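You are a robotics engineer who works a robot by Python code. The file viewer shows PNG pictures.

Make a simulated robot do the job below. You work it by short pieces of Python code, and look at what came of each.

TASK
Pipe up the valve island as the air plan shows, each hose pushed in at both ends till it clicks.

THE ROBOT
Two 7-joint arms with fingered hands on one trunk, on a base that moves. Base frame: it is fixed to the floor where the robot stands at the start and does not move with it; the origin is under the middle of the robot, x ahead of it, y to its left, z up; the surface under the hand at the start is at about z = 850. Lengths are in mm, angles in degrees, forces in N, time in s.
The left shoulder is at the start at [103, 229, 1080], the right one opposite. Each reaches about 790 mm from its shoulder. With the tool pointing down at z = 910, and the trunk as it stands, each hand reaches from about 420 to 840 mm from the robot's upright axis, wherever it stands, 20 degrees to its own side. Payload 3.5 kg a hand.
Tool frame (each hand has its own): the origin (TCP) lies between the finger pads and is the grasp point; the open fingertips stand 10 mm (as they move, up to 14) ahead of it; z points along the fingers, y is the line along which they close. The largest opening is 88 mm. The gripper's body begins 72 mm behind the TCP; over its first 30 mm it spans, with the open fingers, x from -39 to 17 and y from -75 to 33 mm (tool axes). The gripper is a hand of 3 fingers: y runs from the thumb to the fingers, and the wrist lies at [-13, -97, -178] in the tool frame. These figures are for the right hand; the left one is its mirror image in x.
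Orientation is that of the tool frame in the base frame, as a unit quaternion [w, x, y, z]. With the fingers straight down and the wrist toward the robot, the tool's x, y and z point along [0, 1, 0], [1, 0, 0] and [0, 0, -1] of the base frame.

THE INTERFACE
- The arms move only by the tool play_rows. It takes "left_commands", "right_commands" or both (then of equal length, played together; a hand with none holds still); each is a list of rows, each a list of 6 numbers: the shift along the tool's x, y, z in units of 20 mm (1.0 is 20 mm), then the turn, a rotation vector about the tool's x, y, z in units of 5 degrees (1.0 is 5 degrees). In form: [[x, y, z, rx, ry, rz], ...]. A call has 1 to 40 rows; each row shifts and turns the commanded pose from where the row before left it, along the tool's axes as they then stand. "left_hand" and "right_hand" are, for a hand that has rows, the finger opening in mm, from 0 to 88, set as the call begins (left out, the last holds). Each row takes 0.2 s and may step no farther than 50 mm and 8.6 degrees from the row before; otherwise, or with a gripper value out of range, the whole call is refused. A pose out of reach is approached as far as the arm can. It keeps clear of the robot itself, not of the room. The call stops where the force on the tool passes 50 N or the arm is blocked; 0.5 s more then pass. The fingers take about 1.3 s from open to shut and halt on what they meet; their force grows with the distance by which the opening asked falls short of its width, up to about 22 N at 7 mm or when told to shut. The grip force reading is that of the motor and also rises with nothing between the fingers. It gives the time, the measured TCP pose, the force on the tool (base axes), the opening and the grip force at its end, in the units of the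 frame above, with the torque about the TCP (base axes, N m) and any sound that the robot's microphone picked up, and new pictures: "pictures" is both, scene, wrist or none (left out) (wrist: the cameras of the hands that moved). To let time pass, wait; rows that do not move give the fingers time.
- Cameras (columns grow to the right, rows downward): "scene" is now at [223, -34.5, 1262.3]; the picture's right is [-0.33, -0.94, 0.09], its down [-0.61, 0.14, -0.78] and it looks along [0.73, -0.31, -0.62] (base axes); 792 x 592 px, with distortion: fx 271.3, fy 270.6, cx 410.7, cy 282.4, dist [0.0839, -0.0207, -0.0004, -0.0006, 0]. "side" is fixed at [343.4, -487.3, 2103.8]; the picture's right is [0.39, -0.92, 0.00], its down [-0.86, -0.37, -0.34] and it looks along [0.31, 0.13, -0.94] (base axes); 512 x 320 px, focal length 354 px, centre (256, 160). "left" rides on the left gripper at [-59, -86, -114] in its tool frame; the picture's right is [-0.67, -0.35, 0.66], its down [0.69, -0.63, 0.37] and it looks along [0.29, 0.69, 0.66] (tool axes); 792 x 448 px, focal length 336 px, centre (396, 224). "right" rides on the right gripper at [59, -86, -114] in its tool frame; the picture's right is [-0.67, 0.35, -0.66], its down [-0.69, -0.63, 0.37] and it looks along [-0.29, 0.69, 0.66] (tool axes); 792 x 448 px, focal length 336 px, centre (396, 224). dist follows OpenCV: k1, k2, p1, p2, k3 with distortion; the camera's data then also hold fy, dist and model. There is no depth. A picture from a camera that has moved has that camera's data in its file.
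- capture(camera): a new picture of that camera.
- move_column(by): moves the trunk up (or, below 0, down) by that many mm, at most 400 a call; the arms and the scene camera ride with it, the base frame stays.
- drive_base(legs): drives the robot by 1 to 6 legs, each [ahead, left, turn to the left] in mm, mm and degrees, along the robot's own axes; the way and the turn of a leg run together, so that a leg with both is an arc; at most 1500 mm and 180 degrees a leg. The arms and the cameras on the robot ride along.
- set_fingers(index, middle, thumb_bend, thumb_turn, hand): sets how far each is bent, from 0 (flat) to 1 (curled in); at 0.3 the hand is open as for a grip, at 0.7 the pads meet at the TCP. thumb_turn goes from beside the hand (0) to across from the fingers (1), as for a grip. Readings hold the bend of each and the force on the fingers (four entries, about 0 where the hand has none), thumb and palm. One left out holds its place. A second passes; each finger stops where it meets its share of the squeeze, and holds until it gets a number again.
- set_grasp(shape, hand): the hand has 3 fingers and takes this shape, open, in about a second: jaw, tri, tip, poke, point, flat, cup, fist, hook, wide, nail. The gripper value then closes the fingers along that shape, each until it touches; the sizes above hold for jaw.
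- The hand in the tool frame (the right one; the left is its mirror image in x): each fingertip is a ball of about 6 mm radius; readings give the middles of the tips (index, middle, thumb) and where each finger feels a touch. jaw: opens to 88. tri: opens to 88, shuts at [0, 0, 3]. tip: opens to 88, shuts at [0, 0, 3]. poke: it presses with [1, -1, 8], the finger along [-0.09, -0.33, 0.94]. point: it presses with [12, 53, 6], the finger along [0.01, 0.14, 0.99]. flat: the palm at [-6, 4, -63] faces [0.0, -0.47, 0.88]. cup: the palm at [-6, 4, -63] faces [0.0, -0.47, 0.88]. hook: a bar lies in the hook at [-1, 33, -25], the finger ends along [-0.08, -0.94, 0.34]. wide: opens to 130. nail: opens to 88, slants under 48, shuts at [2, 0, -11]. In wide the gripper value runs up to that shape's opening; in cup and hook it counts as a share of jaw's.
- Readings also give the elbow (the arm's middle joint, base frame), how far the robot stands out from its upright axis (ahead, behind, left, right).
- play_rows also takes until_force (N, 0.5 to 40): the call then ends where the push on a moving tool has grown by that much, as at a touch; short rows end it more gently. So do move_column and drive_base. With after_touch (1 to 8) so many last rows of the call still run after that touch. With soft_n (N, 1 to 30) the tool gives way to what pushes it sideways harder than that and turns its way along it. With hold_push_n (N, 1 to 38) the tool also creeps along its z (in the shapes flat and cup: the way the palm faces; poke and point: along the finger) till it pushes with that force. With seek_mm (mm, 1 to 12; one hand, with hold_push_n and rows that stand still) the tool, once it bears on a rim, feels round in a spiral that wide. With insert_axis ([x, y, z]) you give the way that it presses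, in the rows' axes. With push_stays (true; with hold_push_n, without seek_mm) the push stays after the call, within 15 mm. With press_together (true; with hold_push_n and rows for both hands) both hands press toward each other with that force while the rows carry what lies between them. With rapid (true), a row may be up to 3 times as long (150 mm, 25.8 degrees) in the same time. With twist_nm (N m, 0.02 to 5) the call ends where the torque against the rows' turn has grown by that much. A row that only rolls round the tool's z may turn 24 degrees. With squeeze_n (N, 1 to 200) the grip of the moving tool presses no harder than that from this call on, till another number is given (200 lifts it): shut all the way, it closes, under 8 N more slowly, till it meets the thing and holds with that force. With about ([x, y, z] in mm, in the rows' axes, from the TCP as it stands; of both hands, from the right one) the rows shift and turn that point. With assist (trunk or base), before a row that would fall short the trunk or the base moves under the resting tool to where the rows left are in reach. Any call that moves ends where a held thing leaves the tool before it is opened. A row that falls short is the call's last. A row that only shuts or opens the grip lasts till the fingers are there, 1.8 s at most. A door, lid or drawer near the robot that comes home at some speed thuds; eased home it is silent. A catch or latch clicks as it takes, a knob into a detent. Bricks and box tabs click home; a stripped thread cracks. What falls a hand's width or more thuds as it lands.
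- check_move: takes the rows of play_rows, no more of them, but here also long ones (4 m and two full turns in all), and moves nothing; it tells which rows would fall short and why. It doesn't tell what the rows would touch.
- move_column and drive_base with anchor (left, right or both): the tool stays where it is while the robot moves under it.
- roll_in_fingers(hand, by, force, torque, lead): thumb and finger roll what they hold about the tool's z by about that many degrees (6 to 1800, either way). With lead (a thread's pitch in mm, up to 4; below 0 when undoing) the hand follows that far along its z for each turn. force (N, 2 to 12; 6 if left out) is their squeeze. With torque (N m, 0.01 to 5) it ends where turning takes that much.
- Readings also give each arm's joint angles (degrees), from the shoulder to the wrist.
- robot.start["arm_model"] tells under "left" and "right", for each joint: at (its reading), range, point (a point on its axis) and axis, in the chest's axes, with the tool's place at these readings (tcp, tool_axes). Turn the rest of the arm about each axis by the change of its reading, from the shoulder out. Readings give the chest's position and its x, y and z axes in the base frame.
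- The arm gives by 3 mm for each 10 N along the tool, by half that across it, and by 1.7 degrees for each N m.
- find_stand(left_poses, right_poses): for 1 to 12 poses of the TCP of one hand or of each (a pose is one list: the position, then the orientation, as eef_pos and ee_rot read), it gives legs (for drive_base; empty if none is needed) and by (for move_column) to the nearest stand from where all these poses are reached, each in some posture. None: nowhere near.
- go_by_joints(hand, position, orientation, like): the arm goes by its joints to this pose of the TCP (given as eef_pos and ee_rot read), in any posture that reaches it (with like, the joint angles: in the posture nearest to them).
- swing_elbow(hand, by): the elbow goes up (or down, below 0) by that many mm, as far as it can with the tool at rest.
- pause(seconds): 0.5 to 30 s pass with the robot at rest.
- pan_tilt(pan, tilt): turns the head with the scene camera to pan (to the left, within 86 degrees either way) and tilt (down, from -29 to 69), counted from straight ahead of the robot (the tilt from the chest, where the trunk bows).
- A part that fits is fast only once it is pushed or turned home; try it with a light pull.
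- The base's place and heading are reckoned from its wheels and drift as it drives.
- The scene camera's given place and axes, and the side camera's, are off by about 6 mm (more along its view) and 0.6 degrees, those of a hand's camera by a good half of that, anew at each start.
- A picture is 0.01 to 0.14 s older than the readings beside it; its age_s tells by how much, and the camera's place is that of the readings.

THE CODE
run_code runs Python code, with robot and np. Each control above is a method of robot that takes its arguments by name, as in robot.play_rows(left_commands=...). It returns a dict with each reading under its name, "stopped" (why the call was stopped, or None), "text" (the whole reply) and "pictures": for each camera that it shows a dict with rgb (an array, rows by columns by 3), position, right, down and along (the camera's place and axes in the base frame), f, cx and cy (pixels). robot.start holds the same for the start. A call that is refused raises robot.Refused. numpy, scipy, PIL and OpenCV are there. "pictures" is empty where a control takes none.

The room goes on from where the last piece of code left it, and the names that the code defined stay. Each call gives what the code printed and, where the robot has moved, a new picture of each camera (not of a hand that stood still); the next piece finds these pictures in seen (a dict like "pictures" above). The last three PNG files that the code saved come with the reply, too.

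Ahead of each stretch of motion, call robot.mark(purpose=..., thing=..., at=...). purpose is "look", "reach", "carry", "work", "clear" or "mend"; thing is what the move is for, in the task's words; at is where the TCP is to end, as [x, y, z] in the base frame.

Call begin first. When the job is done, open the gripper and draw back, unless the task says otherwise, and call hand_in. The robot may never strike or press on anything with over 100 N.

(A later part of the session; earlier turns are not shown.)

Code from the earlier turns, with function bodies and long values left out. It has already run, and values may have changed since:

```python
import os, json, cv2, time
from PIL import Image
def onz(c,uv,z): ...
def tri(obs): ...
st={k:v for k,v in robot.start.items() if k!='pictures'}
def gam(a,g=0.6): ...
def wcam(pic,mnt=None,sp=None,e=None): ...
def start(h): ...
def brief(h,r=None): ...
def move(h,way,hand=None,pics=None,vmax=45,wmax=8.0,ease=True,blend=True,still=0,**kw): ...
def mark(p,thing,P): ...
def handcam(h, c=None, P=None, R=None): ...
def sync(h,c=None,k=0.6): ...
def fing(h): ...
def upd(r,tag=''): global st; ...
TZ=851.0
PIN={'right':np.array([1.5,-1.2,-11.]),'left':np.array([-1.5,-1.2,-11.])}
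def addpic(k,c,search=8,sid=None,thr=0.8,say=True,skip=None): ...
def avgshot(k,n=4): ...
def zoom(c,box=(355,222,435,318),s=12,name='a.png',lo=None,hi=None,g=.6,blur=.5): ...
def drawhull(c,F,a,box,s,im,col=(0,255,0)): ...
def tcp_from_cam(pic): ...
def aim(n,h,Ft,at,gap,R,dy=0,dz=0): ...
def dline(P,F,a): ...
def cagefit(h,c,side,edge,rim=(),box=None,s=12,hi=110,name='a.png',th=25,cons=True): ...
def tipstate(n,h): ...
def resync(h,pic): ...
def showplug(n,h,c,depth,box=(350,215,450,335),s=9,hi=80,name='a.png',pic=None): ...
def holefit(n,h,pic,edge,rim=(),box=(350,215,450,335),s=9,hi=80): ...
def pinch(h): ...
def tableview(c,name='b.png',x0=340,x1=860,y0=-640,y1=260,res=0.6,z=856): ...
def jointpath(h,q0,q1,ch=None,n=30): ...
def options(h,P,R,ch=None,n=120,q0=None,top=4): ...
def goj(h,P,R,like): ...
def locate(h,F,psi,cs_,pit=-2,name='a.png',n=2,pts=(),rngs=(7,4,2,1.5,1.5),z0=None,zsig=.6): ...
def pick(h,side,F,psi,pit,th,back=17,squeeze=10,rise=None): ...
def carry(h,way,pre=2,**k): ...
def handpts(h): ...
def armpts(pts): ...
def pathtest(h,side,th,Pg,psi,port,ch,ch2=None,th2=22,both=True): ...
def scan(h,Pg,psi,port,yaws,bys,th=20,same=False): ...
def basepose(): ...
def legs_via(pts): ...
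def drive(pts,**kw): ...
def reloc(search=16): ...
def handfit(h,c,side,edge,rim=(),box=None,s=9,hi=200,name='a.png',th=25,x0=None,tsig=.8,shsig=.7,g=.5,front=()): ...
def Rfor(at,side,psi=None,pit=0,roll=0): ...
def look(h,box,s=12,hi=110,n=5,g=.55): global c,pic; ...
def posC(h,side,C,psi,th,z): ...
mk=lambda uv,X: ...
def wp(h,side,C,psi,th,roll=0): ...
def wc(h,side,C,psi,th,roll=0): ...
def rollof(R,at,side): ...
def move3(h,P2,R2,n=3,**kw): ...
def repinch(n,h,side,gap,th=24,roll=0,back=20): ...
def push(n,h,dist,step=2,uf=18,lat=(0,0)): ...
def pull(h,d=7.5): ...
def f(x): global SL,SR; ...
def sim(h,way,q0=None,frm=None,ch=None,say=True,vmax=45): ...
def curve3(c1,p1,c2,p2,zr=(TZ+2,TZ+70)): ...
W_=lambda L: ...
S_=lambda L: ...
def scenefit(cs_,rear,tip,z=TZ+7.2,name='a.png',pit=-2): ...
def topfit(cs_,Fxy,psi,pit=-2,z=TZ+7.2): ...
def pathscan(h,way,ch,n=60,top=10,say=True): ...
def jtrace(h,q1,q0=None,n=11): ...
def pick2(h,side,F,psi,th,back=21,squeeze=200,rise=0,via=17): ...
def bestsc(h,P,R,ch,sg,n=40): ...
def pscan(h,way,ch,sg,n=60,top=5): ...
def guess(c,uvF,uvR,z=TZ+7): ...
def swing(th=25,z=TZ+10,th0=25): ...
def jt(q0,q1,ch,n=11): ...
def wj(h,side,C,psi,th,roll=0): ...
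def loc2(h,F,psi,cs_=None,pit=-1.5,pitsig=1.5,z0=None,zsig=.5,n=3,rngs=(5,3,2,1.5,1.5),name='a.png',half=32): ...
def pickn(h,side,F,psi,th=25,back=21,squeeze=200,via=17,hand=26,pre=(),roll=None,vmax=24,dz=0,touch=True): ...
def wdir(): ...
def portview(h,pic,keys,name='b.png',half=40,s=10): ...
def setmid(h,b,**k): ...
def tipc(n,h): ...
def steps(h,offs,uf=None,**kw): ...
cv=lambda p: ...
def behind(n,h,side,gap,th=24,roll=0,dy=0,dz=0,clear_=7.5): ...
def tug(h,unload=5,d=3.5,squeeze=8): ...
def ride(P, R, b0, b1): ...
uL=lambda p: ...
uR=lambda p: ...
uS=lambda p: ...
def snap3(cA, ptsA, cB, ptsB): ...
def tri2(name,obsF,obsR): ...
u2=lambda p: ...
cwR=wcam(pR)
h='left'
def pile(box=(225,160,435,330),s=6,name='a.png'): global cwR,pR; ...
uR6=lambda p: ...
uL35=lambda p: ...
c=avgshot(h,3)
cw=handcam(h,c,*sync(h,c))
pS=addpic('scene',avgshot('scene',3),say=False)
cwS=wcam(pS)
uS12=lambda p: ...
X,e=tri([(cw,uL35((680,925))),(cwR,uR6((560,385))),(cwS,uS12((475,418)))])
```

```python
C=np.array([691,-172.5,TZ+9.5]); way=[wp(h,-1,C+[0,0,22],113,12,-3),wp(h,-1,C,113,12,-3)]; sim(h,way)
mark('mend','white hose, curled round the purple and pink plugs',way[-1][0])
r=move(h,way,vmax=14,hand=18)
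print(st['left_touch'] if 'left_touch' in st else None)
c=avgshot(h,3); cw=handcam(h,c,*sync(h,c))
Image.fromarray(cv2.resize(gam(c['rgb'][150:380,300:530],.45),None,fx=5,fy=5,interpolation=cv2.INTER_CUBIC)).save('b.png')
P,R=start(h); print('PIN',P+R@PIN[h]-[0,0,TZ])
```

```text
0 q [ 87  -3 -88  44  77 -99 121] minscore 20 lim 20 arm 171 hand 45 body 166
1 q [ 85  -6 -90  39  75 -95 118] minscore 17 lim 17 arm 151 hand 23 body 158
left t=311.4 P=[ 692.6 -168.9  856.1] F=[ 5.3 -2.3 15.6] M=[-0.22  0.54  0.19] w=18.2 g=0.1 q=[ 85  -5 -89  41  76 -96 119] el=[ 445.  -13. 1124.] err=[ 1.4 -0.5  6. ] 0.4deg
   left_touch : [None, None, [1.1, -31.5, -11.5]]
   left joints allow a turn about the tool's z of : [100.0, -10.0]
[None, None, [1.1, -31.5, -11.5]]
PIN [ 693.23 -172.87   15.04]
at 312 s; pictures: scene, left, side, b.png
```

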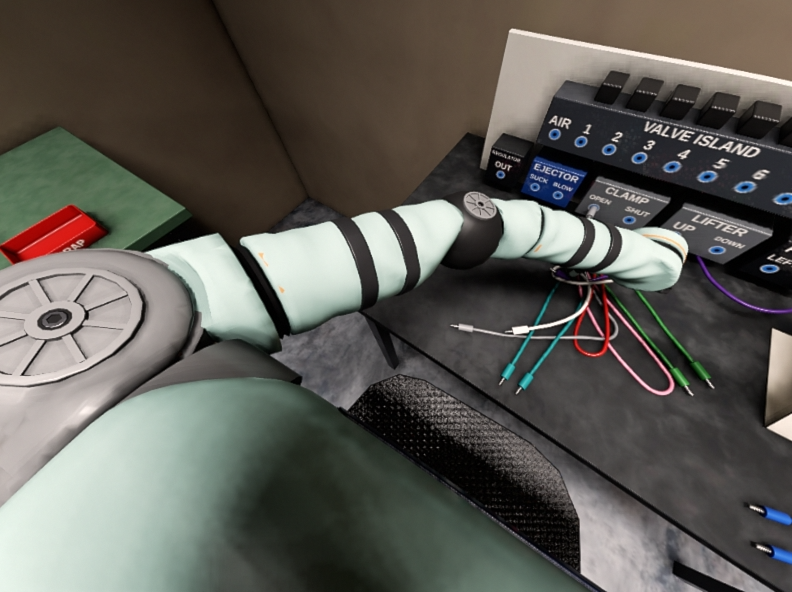

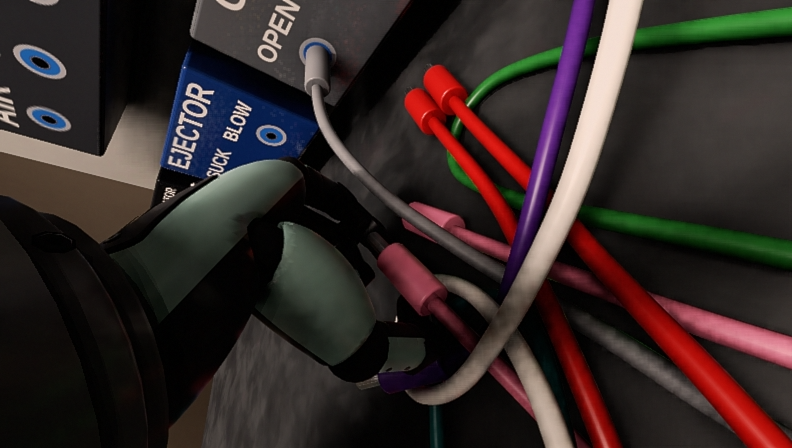

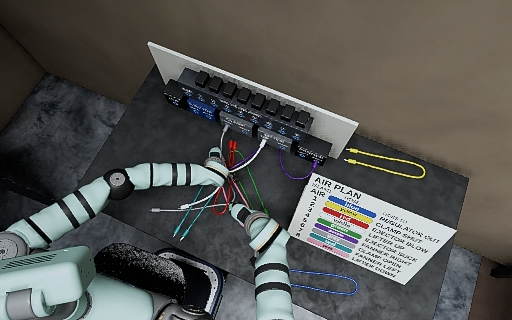

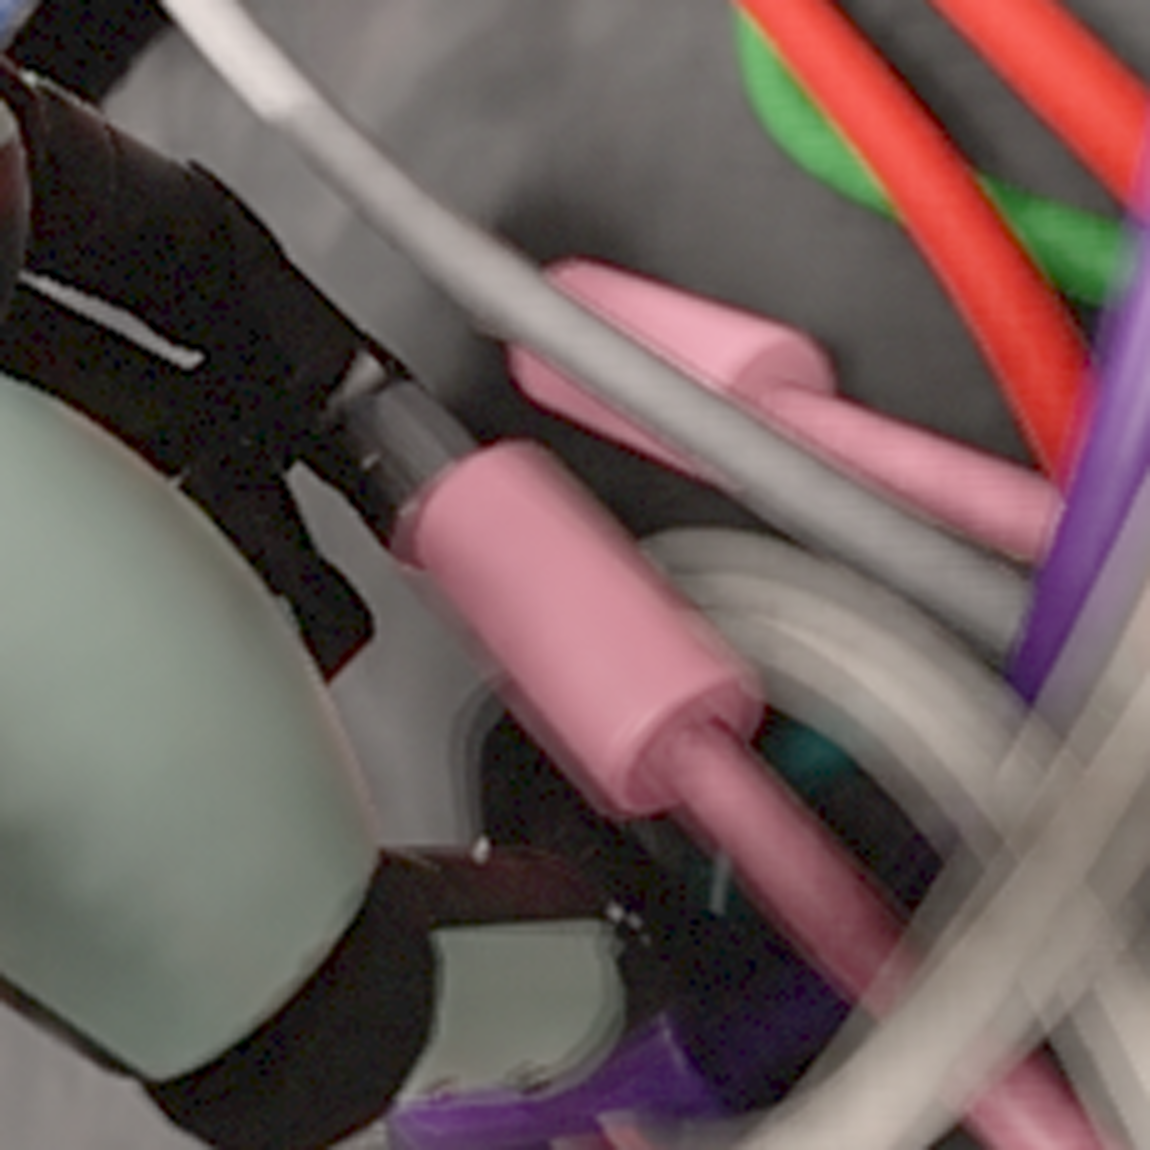

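```python
r=upd(robot.pause(seconds=0.5)); brief(h,r); fing(h)
c=avgshot(h,4); cw=handcam(h,c,*sync(h,c))
Image.fromarray(cv2.resize(gam(c['rgb'][190:440,300:550],.4),None,fx=4.5,fy=4.5,interpolation=cv2.INTER_CUBIC)).save('b.png')
P,R=start(h); print('PIN',P+R@PIN[h]-[0,0,TZ])
pile(); pS=addpic('scene',avgshot('scene',3),say=False); cwS=wcam(pS); zoom(pS['c'],(535,240,625,310),12,'c.png',hi=200,g=.55)
```

```text
left t=312.5 P=[ 691.3 -170.6  853.7] F=[ 3.4 -1.2 10.4] M=[-0.12  0.37  0.12] w=18.8 g=0.2 q=[ 85  -5 -89  41  76 -96 119] el=[ 443.  -13. 1122.] err=[-1.9 -1.8 -2. ] 0.2deg
   left_mean force : [3.82, -1.64, 12.79]
   left_touch : [None, None, [0.6, -35.5, -10.7]]
   right_mean force : [-0.17, 0.04, -0.35]
  tips [[-2.4, 15.3, -10.9], [7.2, -4.0, -40.4], [-2.1, -17.1, -11.3]] ff [0.0, 0.0, 0.1, 0.0, 11.2, 0.1] touch [None, None, [0.6, -35.5, -10.7]]
PIN [ 692.36 -173.11   13.41]
at 314 s; pictures: scene, left, side, b.png, a.png, c.png
```

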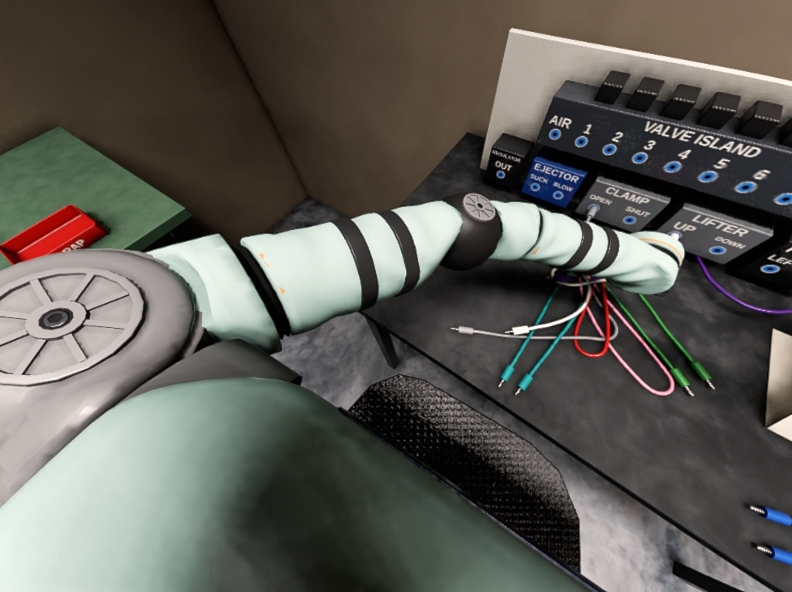

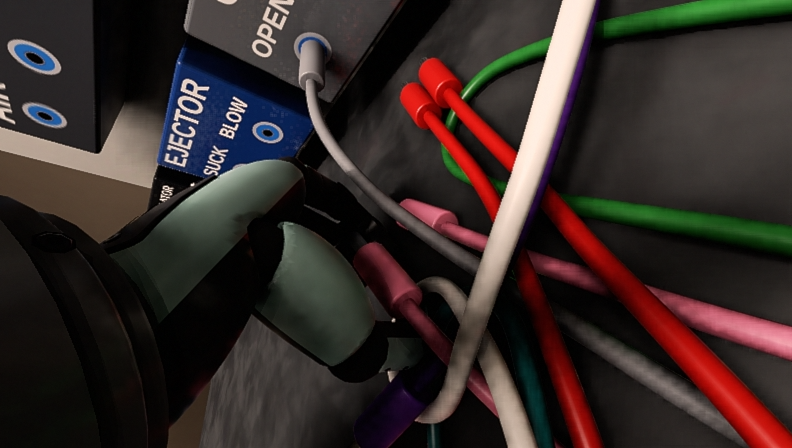

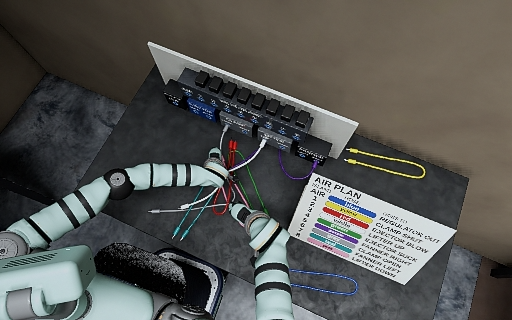

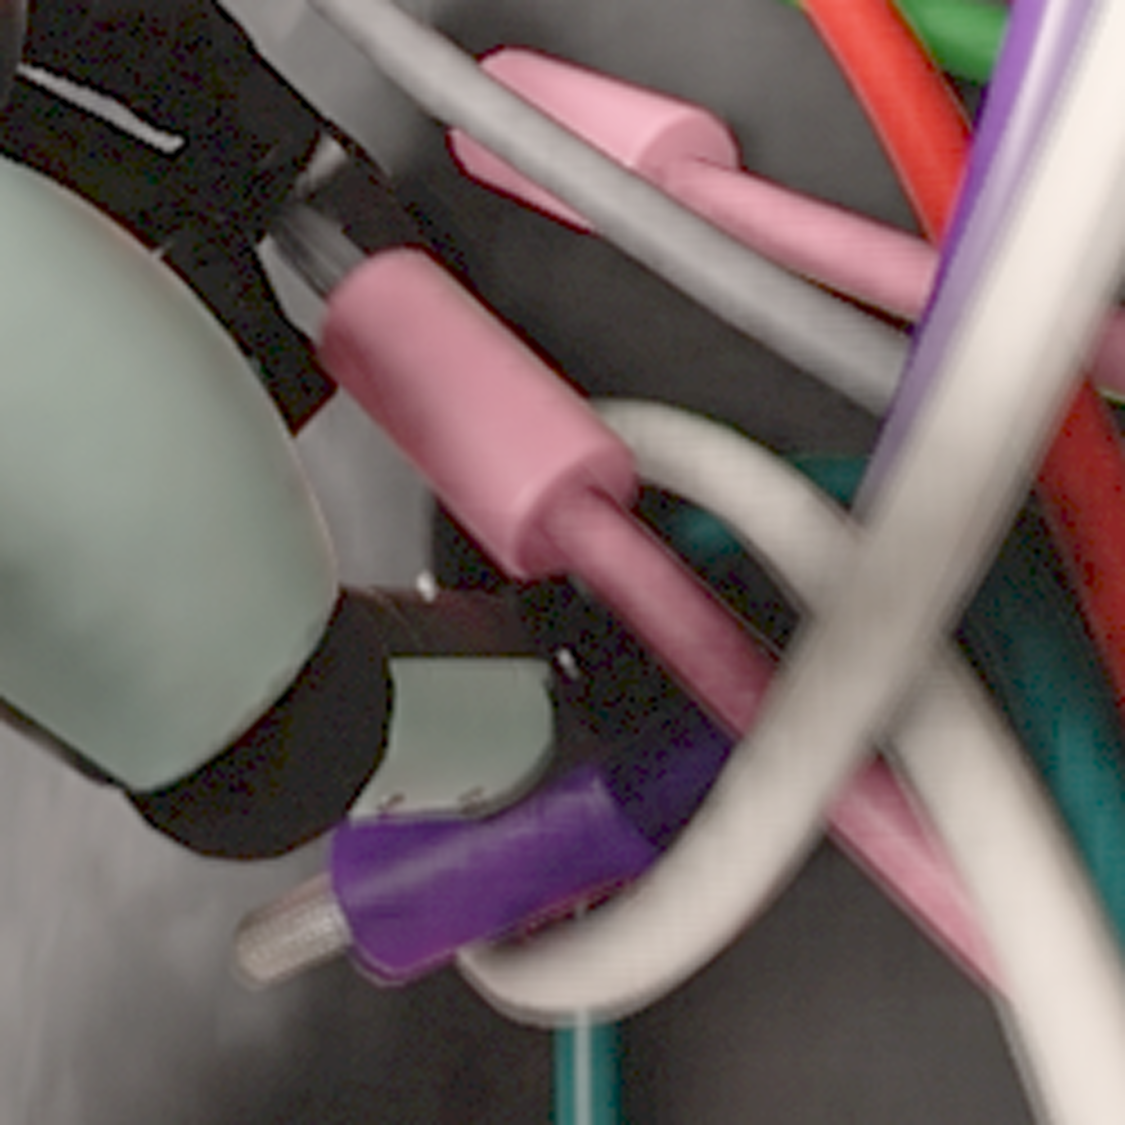

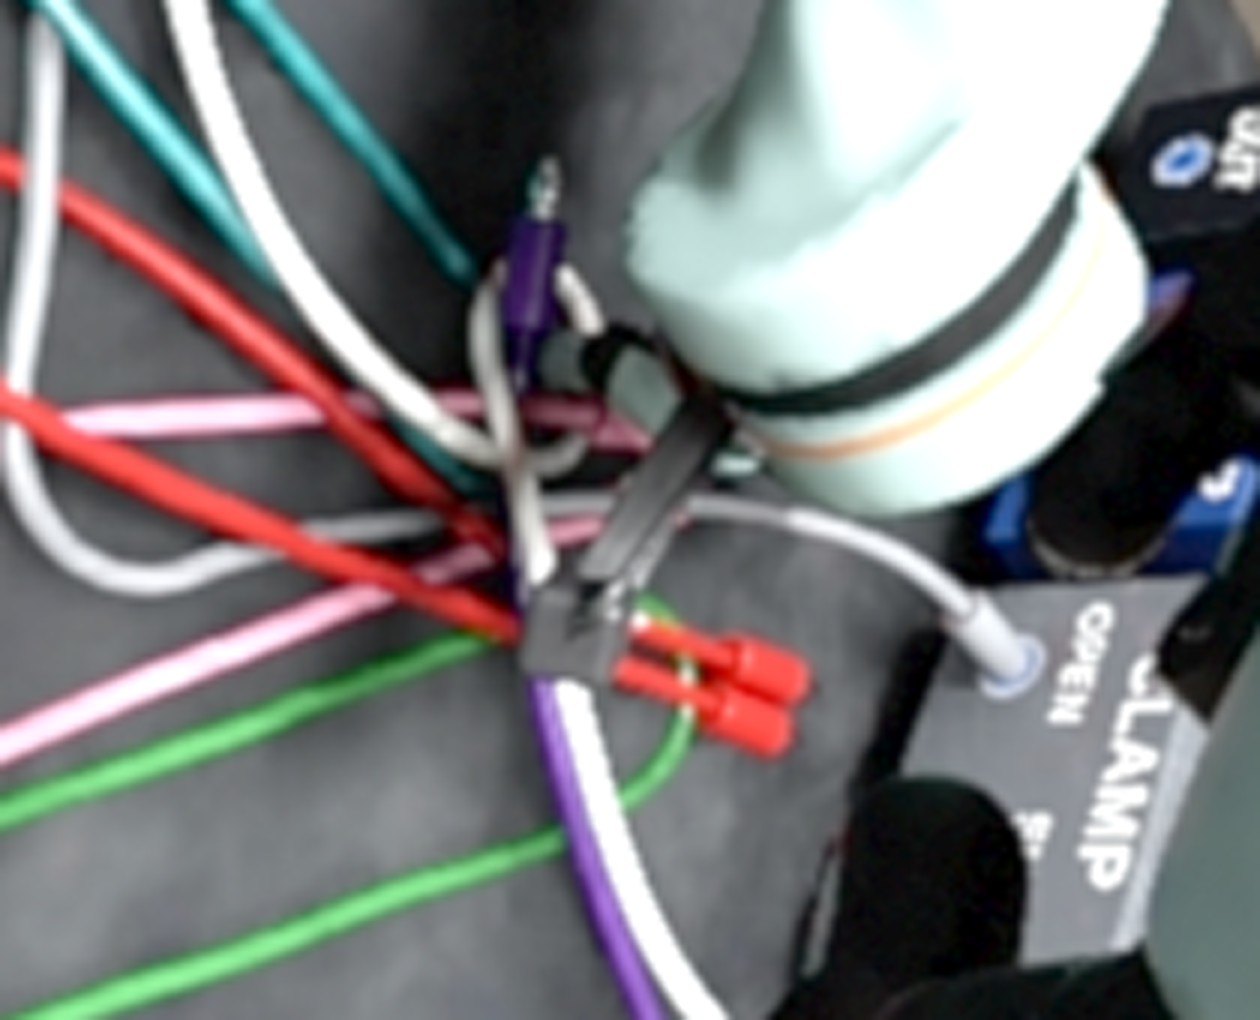

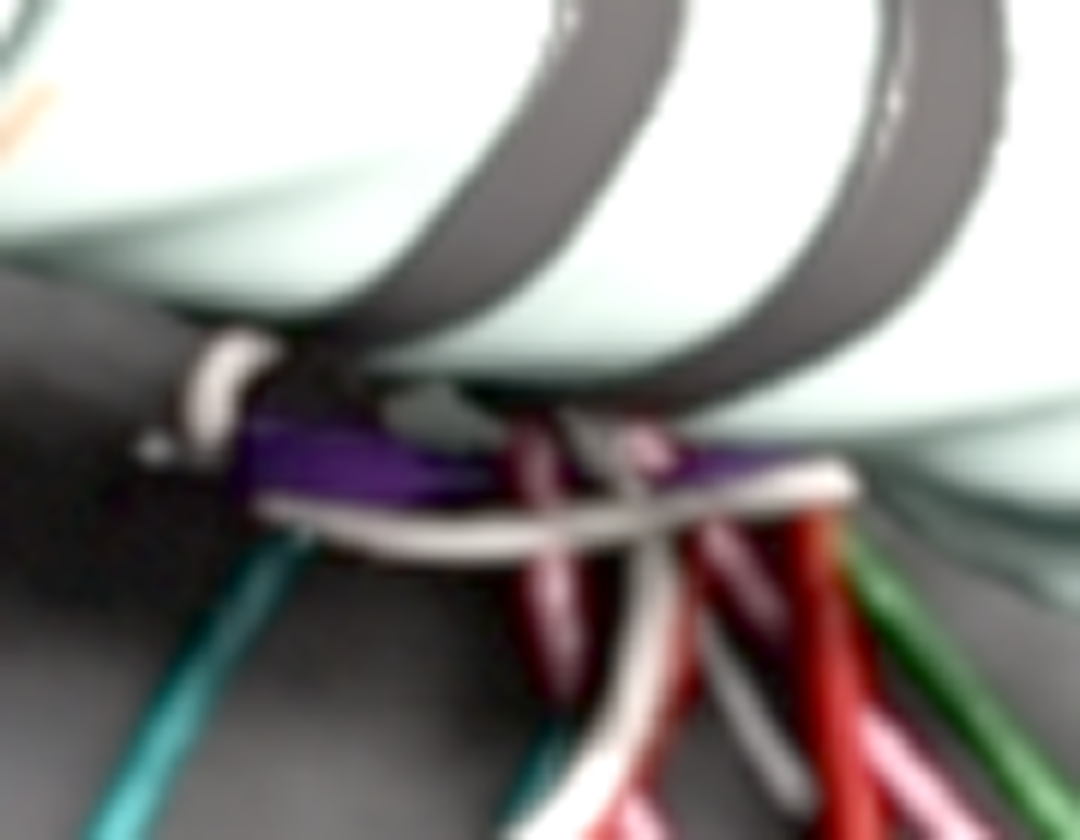

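```python
u=lambda p:np.array(p)/4.5+[300,190]
for a in [(445,500),(445,560),(620,425),(720,480),(830,560)]:
    print([ (onz(cw,u(a),TZ+z)[:2].round(0).tolist()) for z in (5,10,15,20)])
print()
for b in [(565,272),(585,300),(598,328),(583,440),(555,465),(500,462)]:
    print([ (onz(cwR,uR6(b),TZ+z)[:2].round(0).tolist()) for z in (5,10,15,20)])
P,R=start(h); print([ (P+R@np.array(t)-[0,0,TZ]).round(1) for t in st['left_fingertips']], P+R@np.array(st['left_touch'][2])-[0,0,TZ])
for nm,a,b in [('purtip',(250,960),(547,165))]:
    X,e=tri([(cw,u(a)),(cwR,uR6(b))]); print(nm,X.round(1)-[0,0,TZ],e)
print('pinkrear',[onz(cw,u((575,515)),TZ+z).round() for z in (18,24)])
for psi,ro in [(113,5),(105,8),(100,10)]:
    sim(h,[wp(h,-1,[688,-168,TZ+9.5],psi,12,ro)])
```

```text
[[687.0, -163.0], [684.0, -169.0], [682.0, -175.0], [679.0, -182.0]]
[[681.0, -162.0], [679.0, -168.0], [677.0, -175.0], [674.0, -181.0]]
[[686.0, -189.0], [684.0, -194.0], [681.0, -198.0], [679.0, -203.0]]
[[678.0, -199.0], [676.0, -203.0], [674.0, -208.0], [672.0, -212.0]]
[[669.0, -208.0], [667.0, -212.0], [666.0, -216.0], [664.0, -220.0]]

[[657.0, -156.0], [653.0, -160.0], [650.0, -164.0], [647.0, -168.0]]
[[666.0, -157.0], [663.0, -161.0], [659.0, -165.0], [656.0, -169.0]]
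[[674.0, -160.0], [670.0, -164.0], [667.0, -168.0], [663.0, -172.0]]
[[686.0, -188.0], [683.0, -192.0], [679.0, -195.0], [675.0, -199.0]]
[[682.0, -200.0], [678.0, -203.0], [675.0, -207.0], [671.0, -210.0]]
[[667.0, -211.0], [664.0, -214.0], [660.0, -217.0], [657.0, -221.0]]
[array([ 707.9, -167.4,   13.9]), array([ 687.6, -172.6,   43.8]), array([ 678. , -179.9,   12.9])] [ 660.   -184.59   12.  ]
purtip [ 644.5 -128.3    2.2] [array([11.4,  8.3]), array([4.2, 0.2])]
pinkrear [array([ 674., -195.,  869.]), array([ 672., -201.,  875.])]
0 q [ 86  -5 -90  36  84 -92 111] minscore 16 lim 16 arm 163 hand 25 body 161
0 q [ 86  -2 -89  41  83 -88 102] minscore 19 lim 19 arm 162 hand 23 body 165
0 q [ 86   0 -89  42  84 -85  96] minscore 20 lim 20 arm 164 hand 22 body 167
at 314 s; pictures: none, as the robot has not moved
```

```python
r=move(h,[wp(h,-1,[692.5,-173,TZ+9.8],112,12,6)],vmax=3,wmax=4,still=1); fing(h)
r=upd(robot.play_rows(left_commands=[[0]*6]*5,left_hand=0,squeeze_n=20)); brief(h,r); fing(h)
c=avgshot(h,3); cw=handcam(h,c,*sync(h,c))
Image.fromarray(cv2.resize(gam(c['rgb'][190:440,300:550],.4),None,fx=4.5,fy=4.5,interpolation=cv2.INTER_CUBIC)).save('b.png')
P,R=start(h); print('PIN',P+R@PIN[h]-[0,0,TZ])
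```

```text
left t=314.9 P=[ 690.7 -171.   848.6] F=[0.1 0.  6.4] M=[-0.01 -0.03 -0.02] w=19.4 g=0.1 q=[ 84  -6 -85  36  79 -93 109] el=[ 442.  -18. 1120.] err=[-0.5 -1.5 -1.7] 0.7deg
   left_touch : [[-3.8, 18.7, -4.3], None, [3.8, -39.2, -19.1]]
   left joints allow a turn about the tool's z of : [90.0, 0.0]
  tips [[-2.4, 15.3, -10.9], [7.2, -4.0, -40.4], [-1.2, -16.1, -12.2]] ff [3.2, 0.1, 0.0, 0.1, 0.5, 0.0] touch [[-3.8, 18.7, -4.3], None, [3.8, -39.2, -19.1]]
left t=317.3 P=[ 691.  -171.3  848.9] F=[1.5 0.3 5.4] M=[-0.02  0.01 -0.03] w=0.0 g=19.9 q=[ 84  -6 -85  36  79 -92 109] el=[ 442.  -14. 1124.] err=[-0.2 -1.8 -1.4] 0.7deg
   left_mean force : [0.05, 0.22, 5.99]
   left_touch : [[-5.5, 6.8, -3.7], None, [0.8, -31.3, -20.7]]
   right_mean force : [0.1, 0.06, 0.06]
   left joints allow a turn about the tool's z of : [90.0, 0.0]
  tips [[-2.9, 3.1, -9.7], [7.4, -2.2, -46.4], [-2.2, -9.8, -12.7]] ff [0.5, 0.1, 0.0, 0.0, 0.4, 0.0] touch [[-5.5, 6.8, -3.7], None, [0.8, -31.3, -20.7]]
PIN [ 692.51 -173.77    8.49]
at 317 s; pictures: scene, left, side, b.png
```

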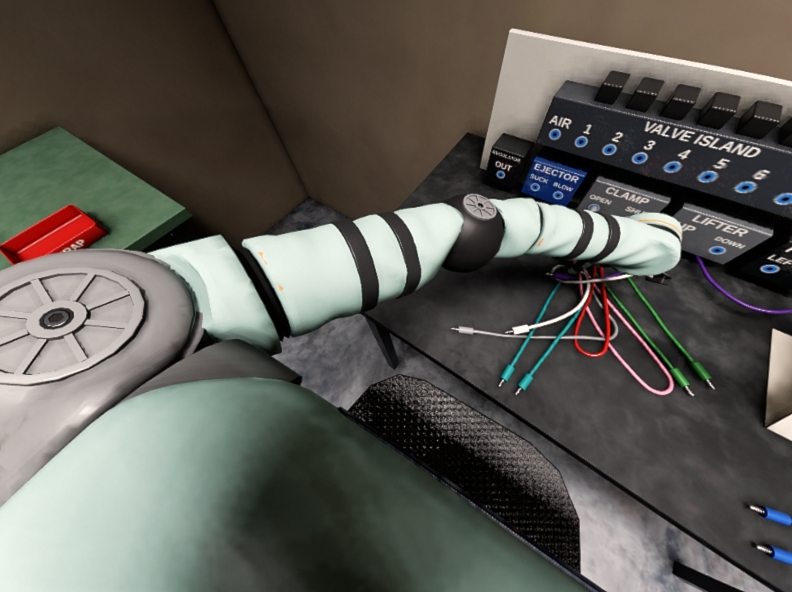

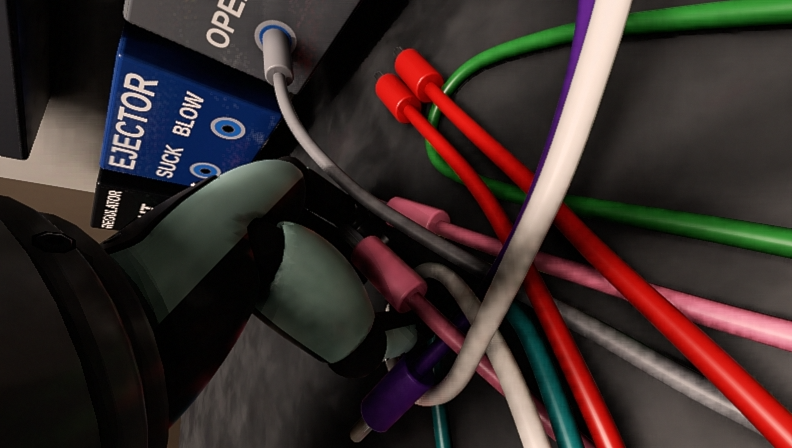

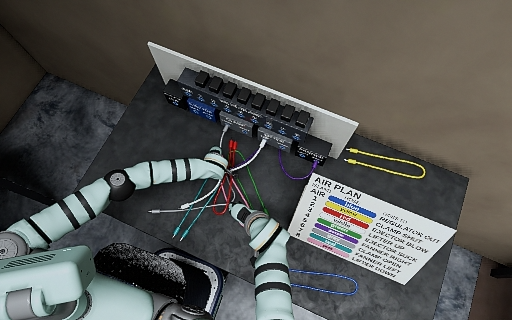

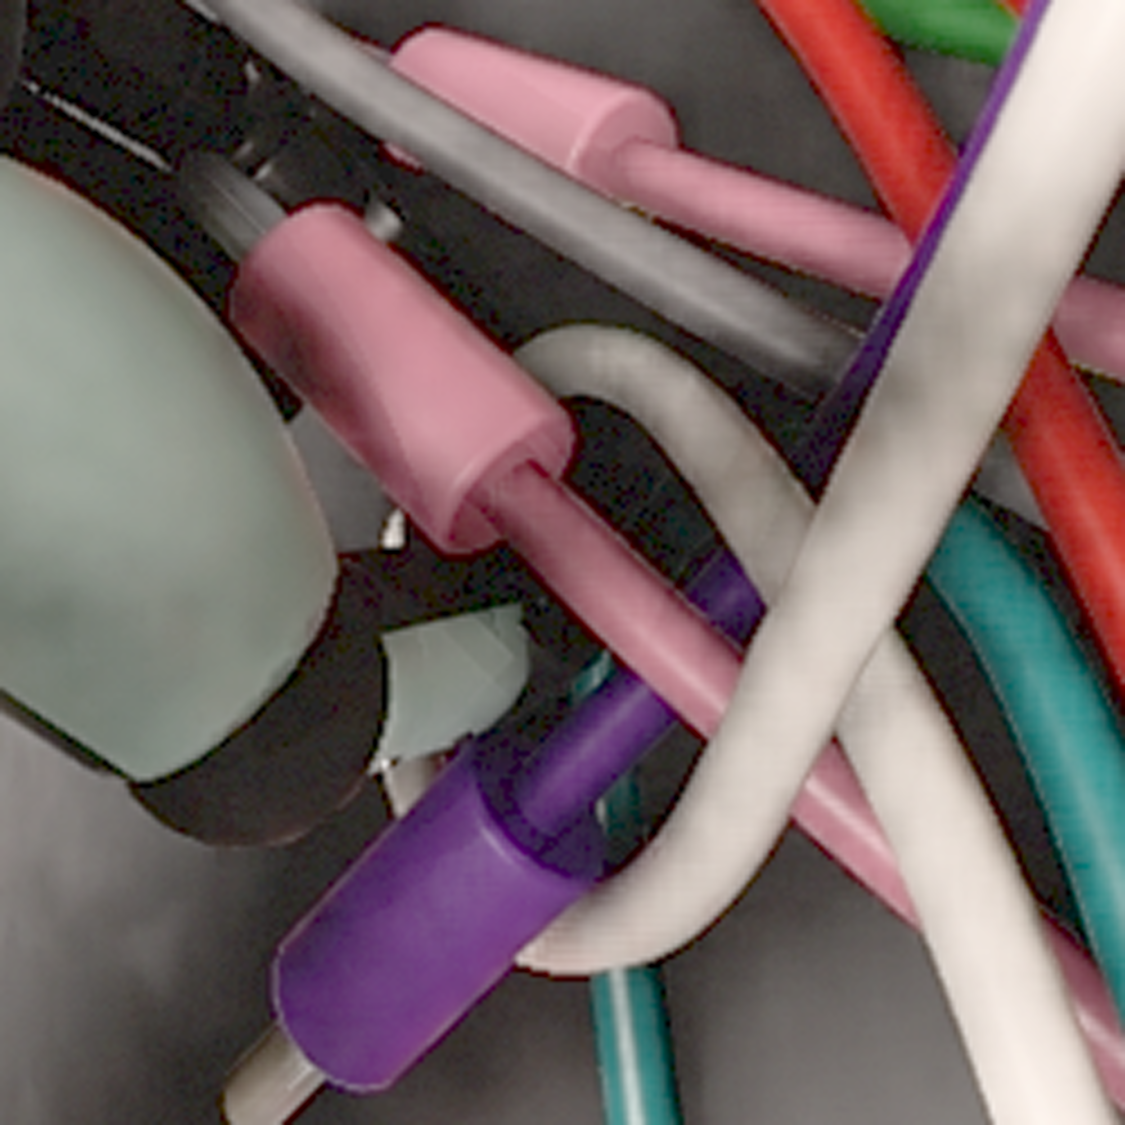

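```python
def lk(box=(300,190,550,440),s=4.5,g=.42,name='b.png'):
    global c,cw
    c=avgshot(h,3); cw=handcam(h,c,*sync(h,c))
    Image.fromarray(cv2.resize(gam(c['rgb'][box[1]:box[3],box[0]:box[2]],g),None,fx=s,fy=s,interpolation=cv2.INTER_CUBIC)).save(name)
    P,R=start(h); print('PIN',(P+R@PIN[h]-[0,0,TZ]).round(1))
mark('mend','white hose, lifted off the purple and pink plugs',wp(h,-1,[715,-130,TZ+110],90,12,0)[0])
r=move(h,[wp(h,-1,[695,-168,TZ+15],110,12,5),wp(h,-1,[703,-154,TZ+27],100,12,3)],vmax=7,wmax=4); fing(h)
lk(); pile()
```

```text
left t=319.1 P=[ 702.5 -148.8  864.8] F=[ 0.2  0.  -0.1] M=[-0.02 -0.06  0.02] w=0.0 g=9.0 q=[ 85   5 -88  53  76 -89 104] el=[ 467.   36. 1140.] err=[-0.5  1.4 -2.7] 0.2deg
   left joints allow a turn about the tool's z of : [90.0, -20.0]
  tips [[-2.6, 3.9, -9.7], [7.1, -1.7, -48.9], [-1.5, -9.6, -10.7]] ff [0.0, 0.0, 0.0, 0.0, 0.1, 0.1] touch None
PIN [ 702.6 -153.4   25. ]
at 319 s; pictures: scene, left, side, b.png, a.png
```

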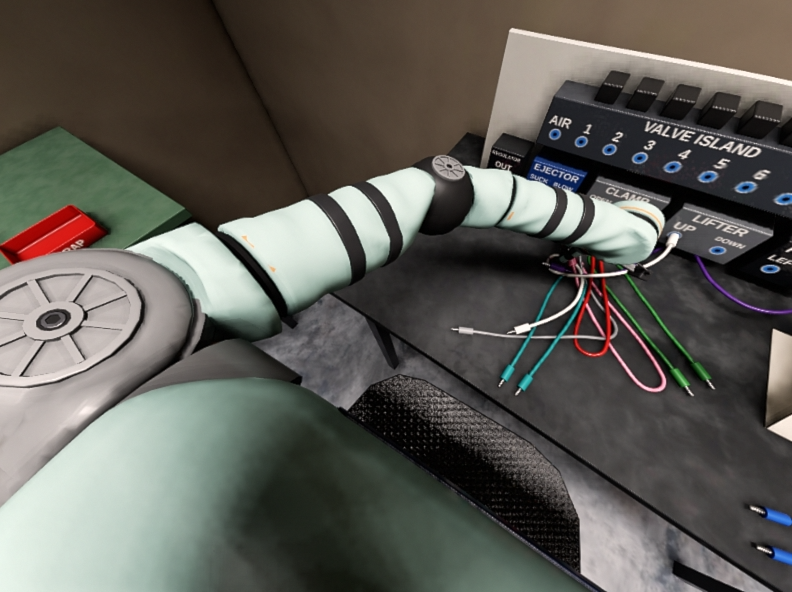

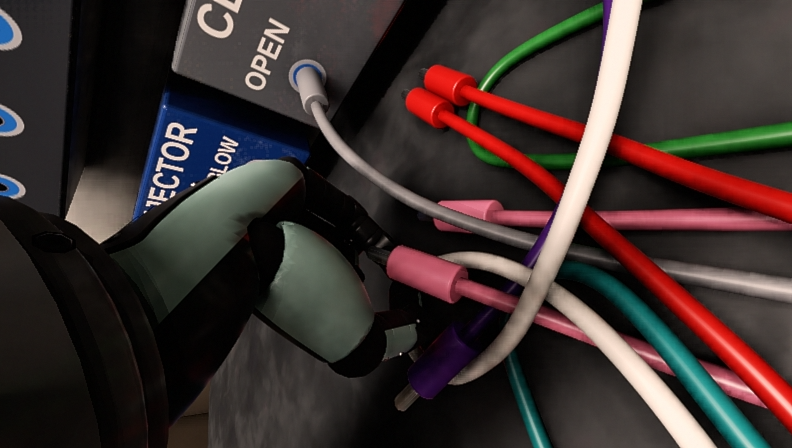

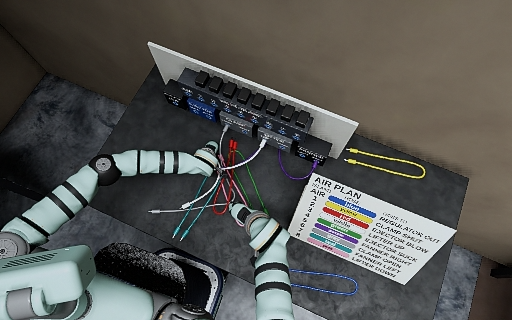

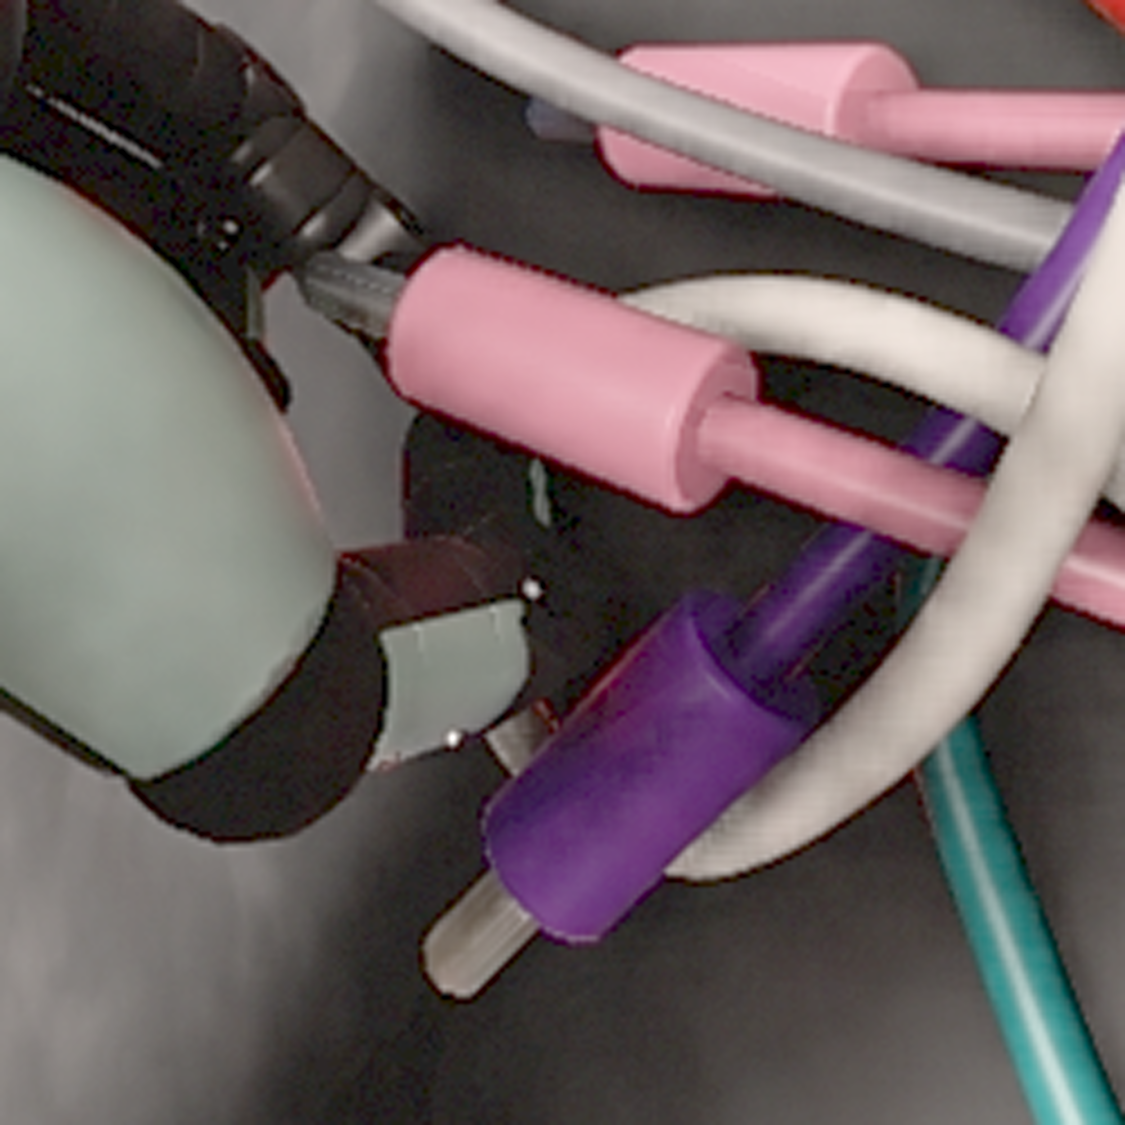

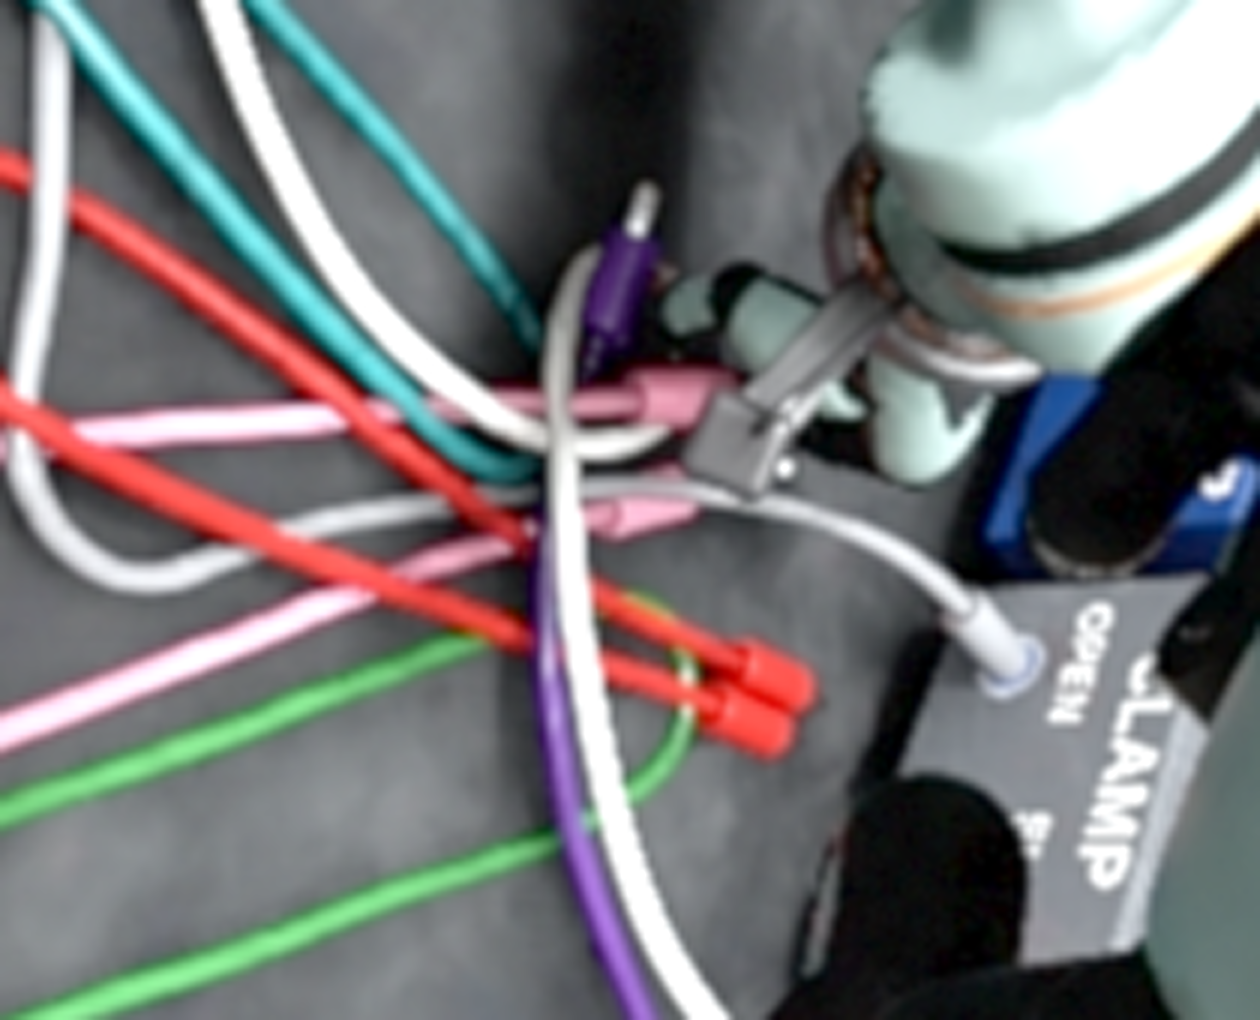

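```python
r=move(h,[wp(h,-1,[708,-147,TZ+72],95,12,0)],vmax=14,wmax=4); fing(h)
lk(); pile()
```

```text
left t=320.6 P=[ 707.4 -143.2  910.9] F=[ 0.3 -0.1 -0.8] M=[0.01 0.   0.02] w=0.0 g=12.4 q=[ 88  12 -86  65  75 -91 105] el=[ 474.   66. 1163.] err=[-1.5 -0.1 -1.7] 0.4deg
   left joints allow a turn about the tool's z of : [90.0, -40.0]
  tips [[-3.9, 3.9, -9.2], [7.1, -1.7, -48.9], [-1.5, -9.6, -10.7]] ff [0.0, 0.0, 0.0, 0.1, 0.2, 0.1] touch None
PIN [ 707.6 -147.    71.2]
at 321 s; pictures: scene, left, side, b.png, a.png
```

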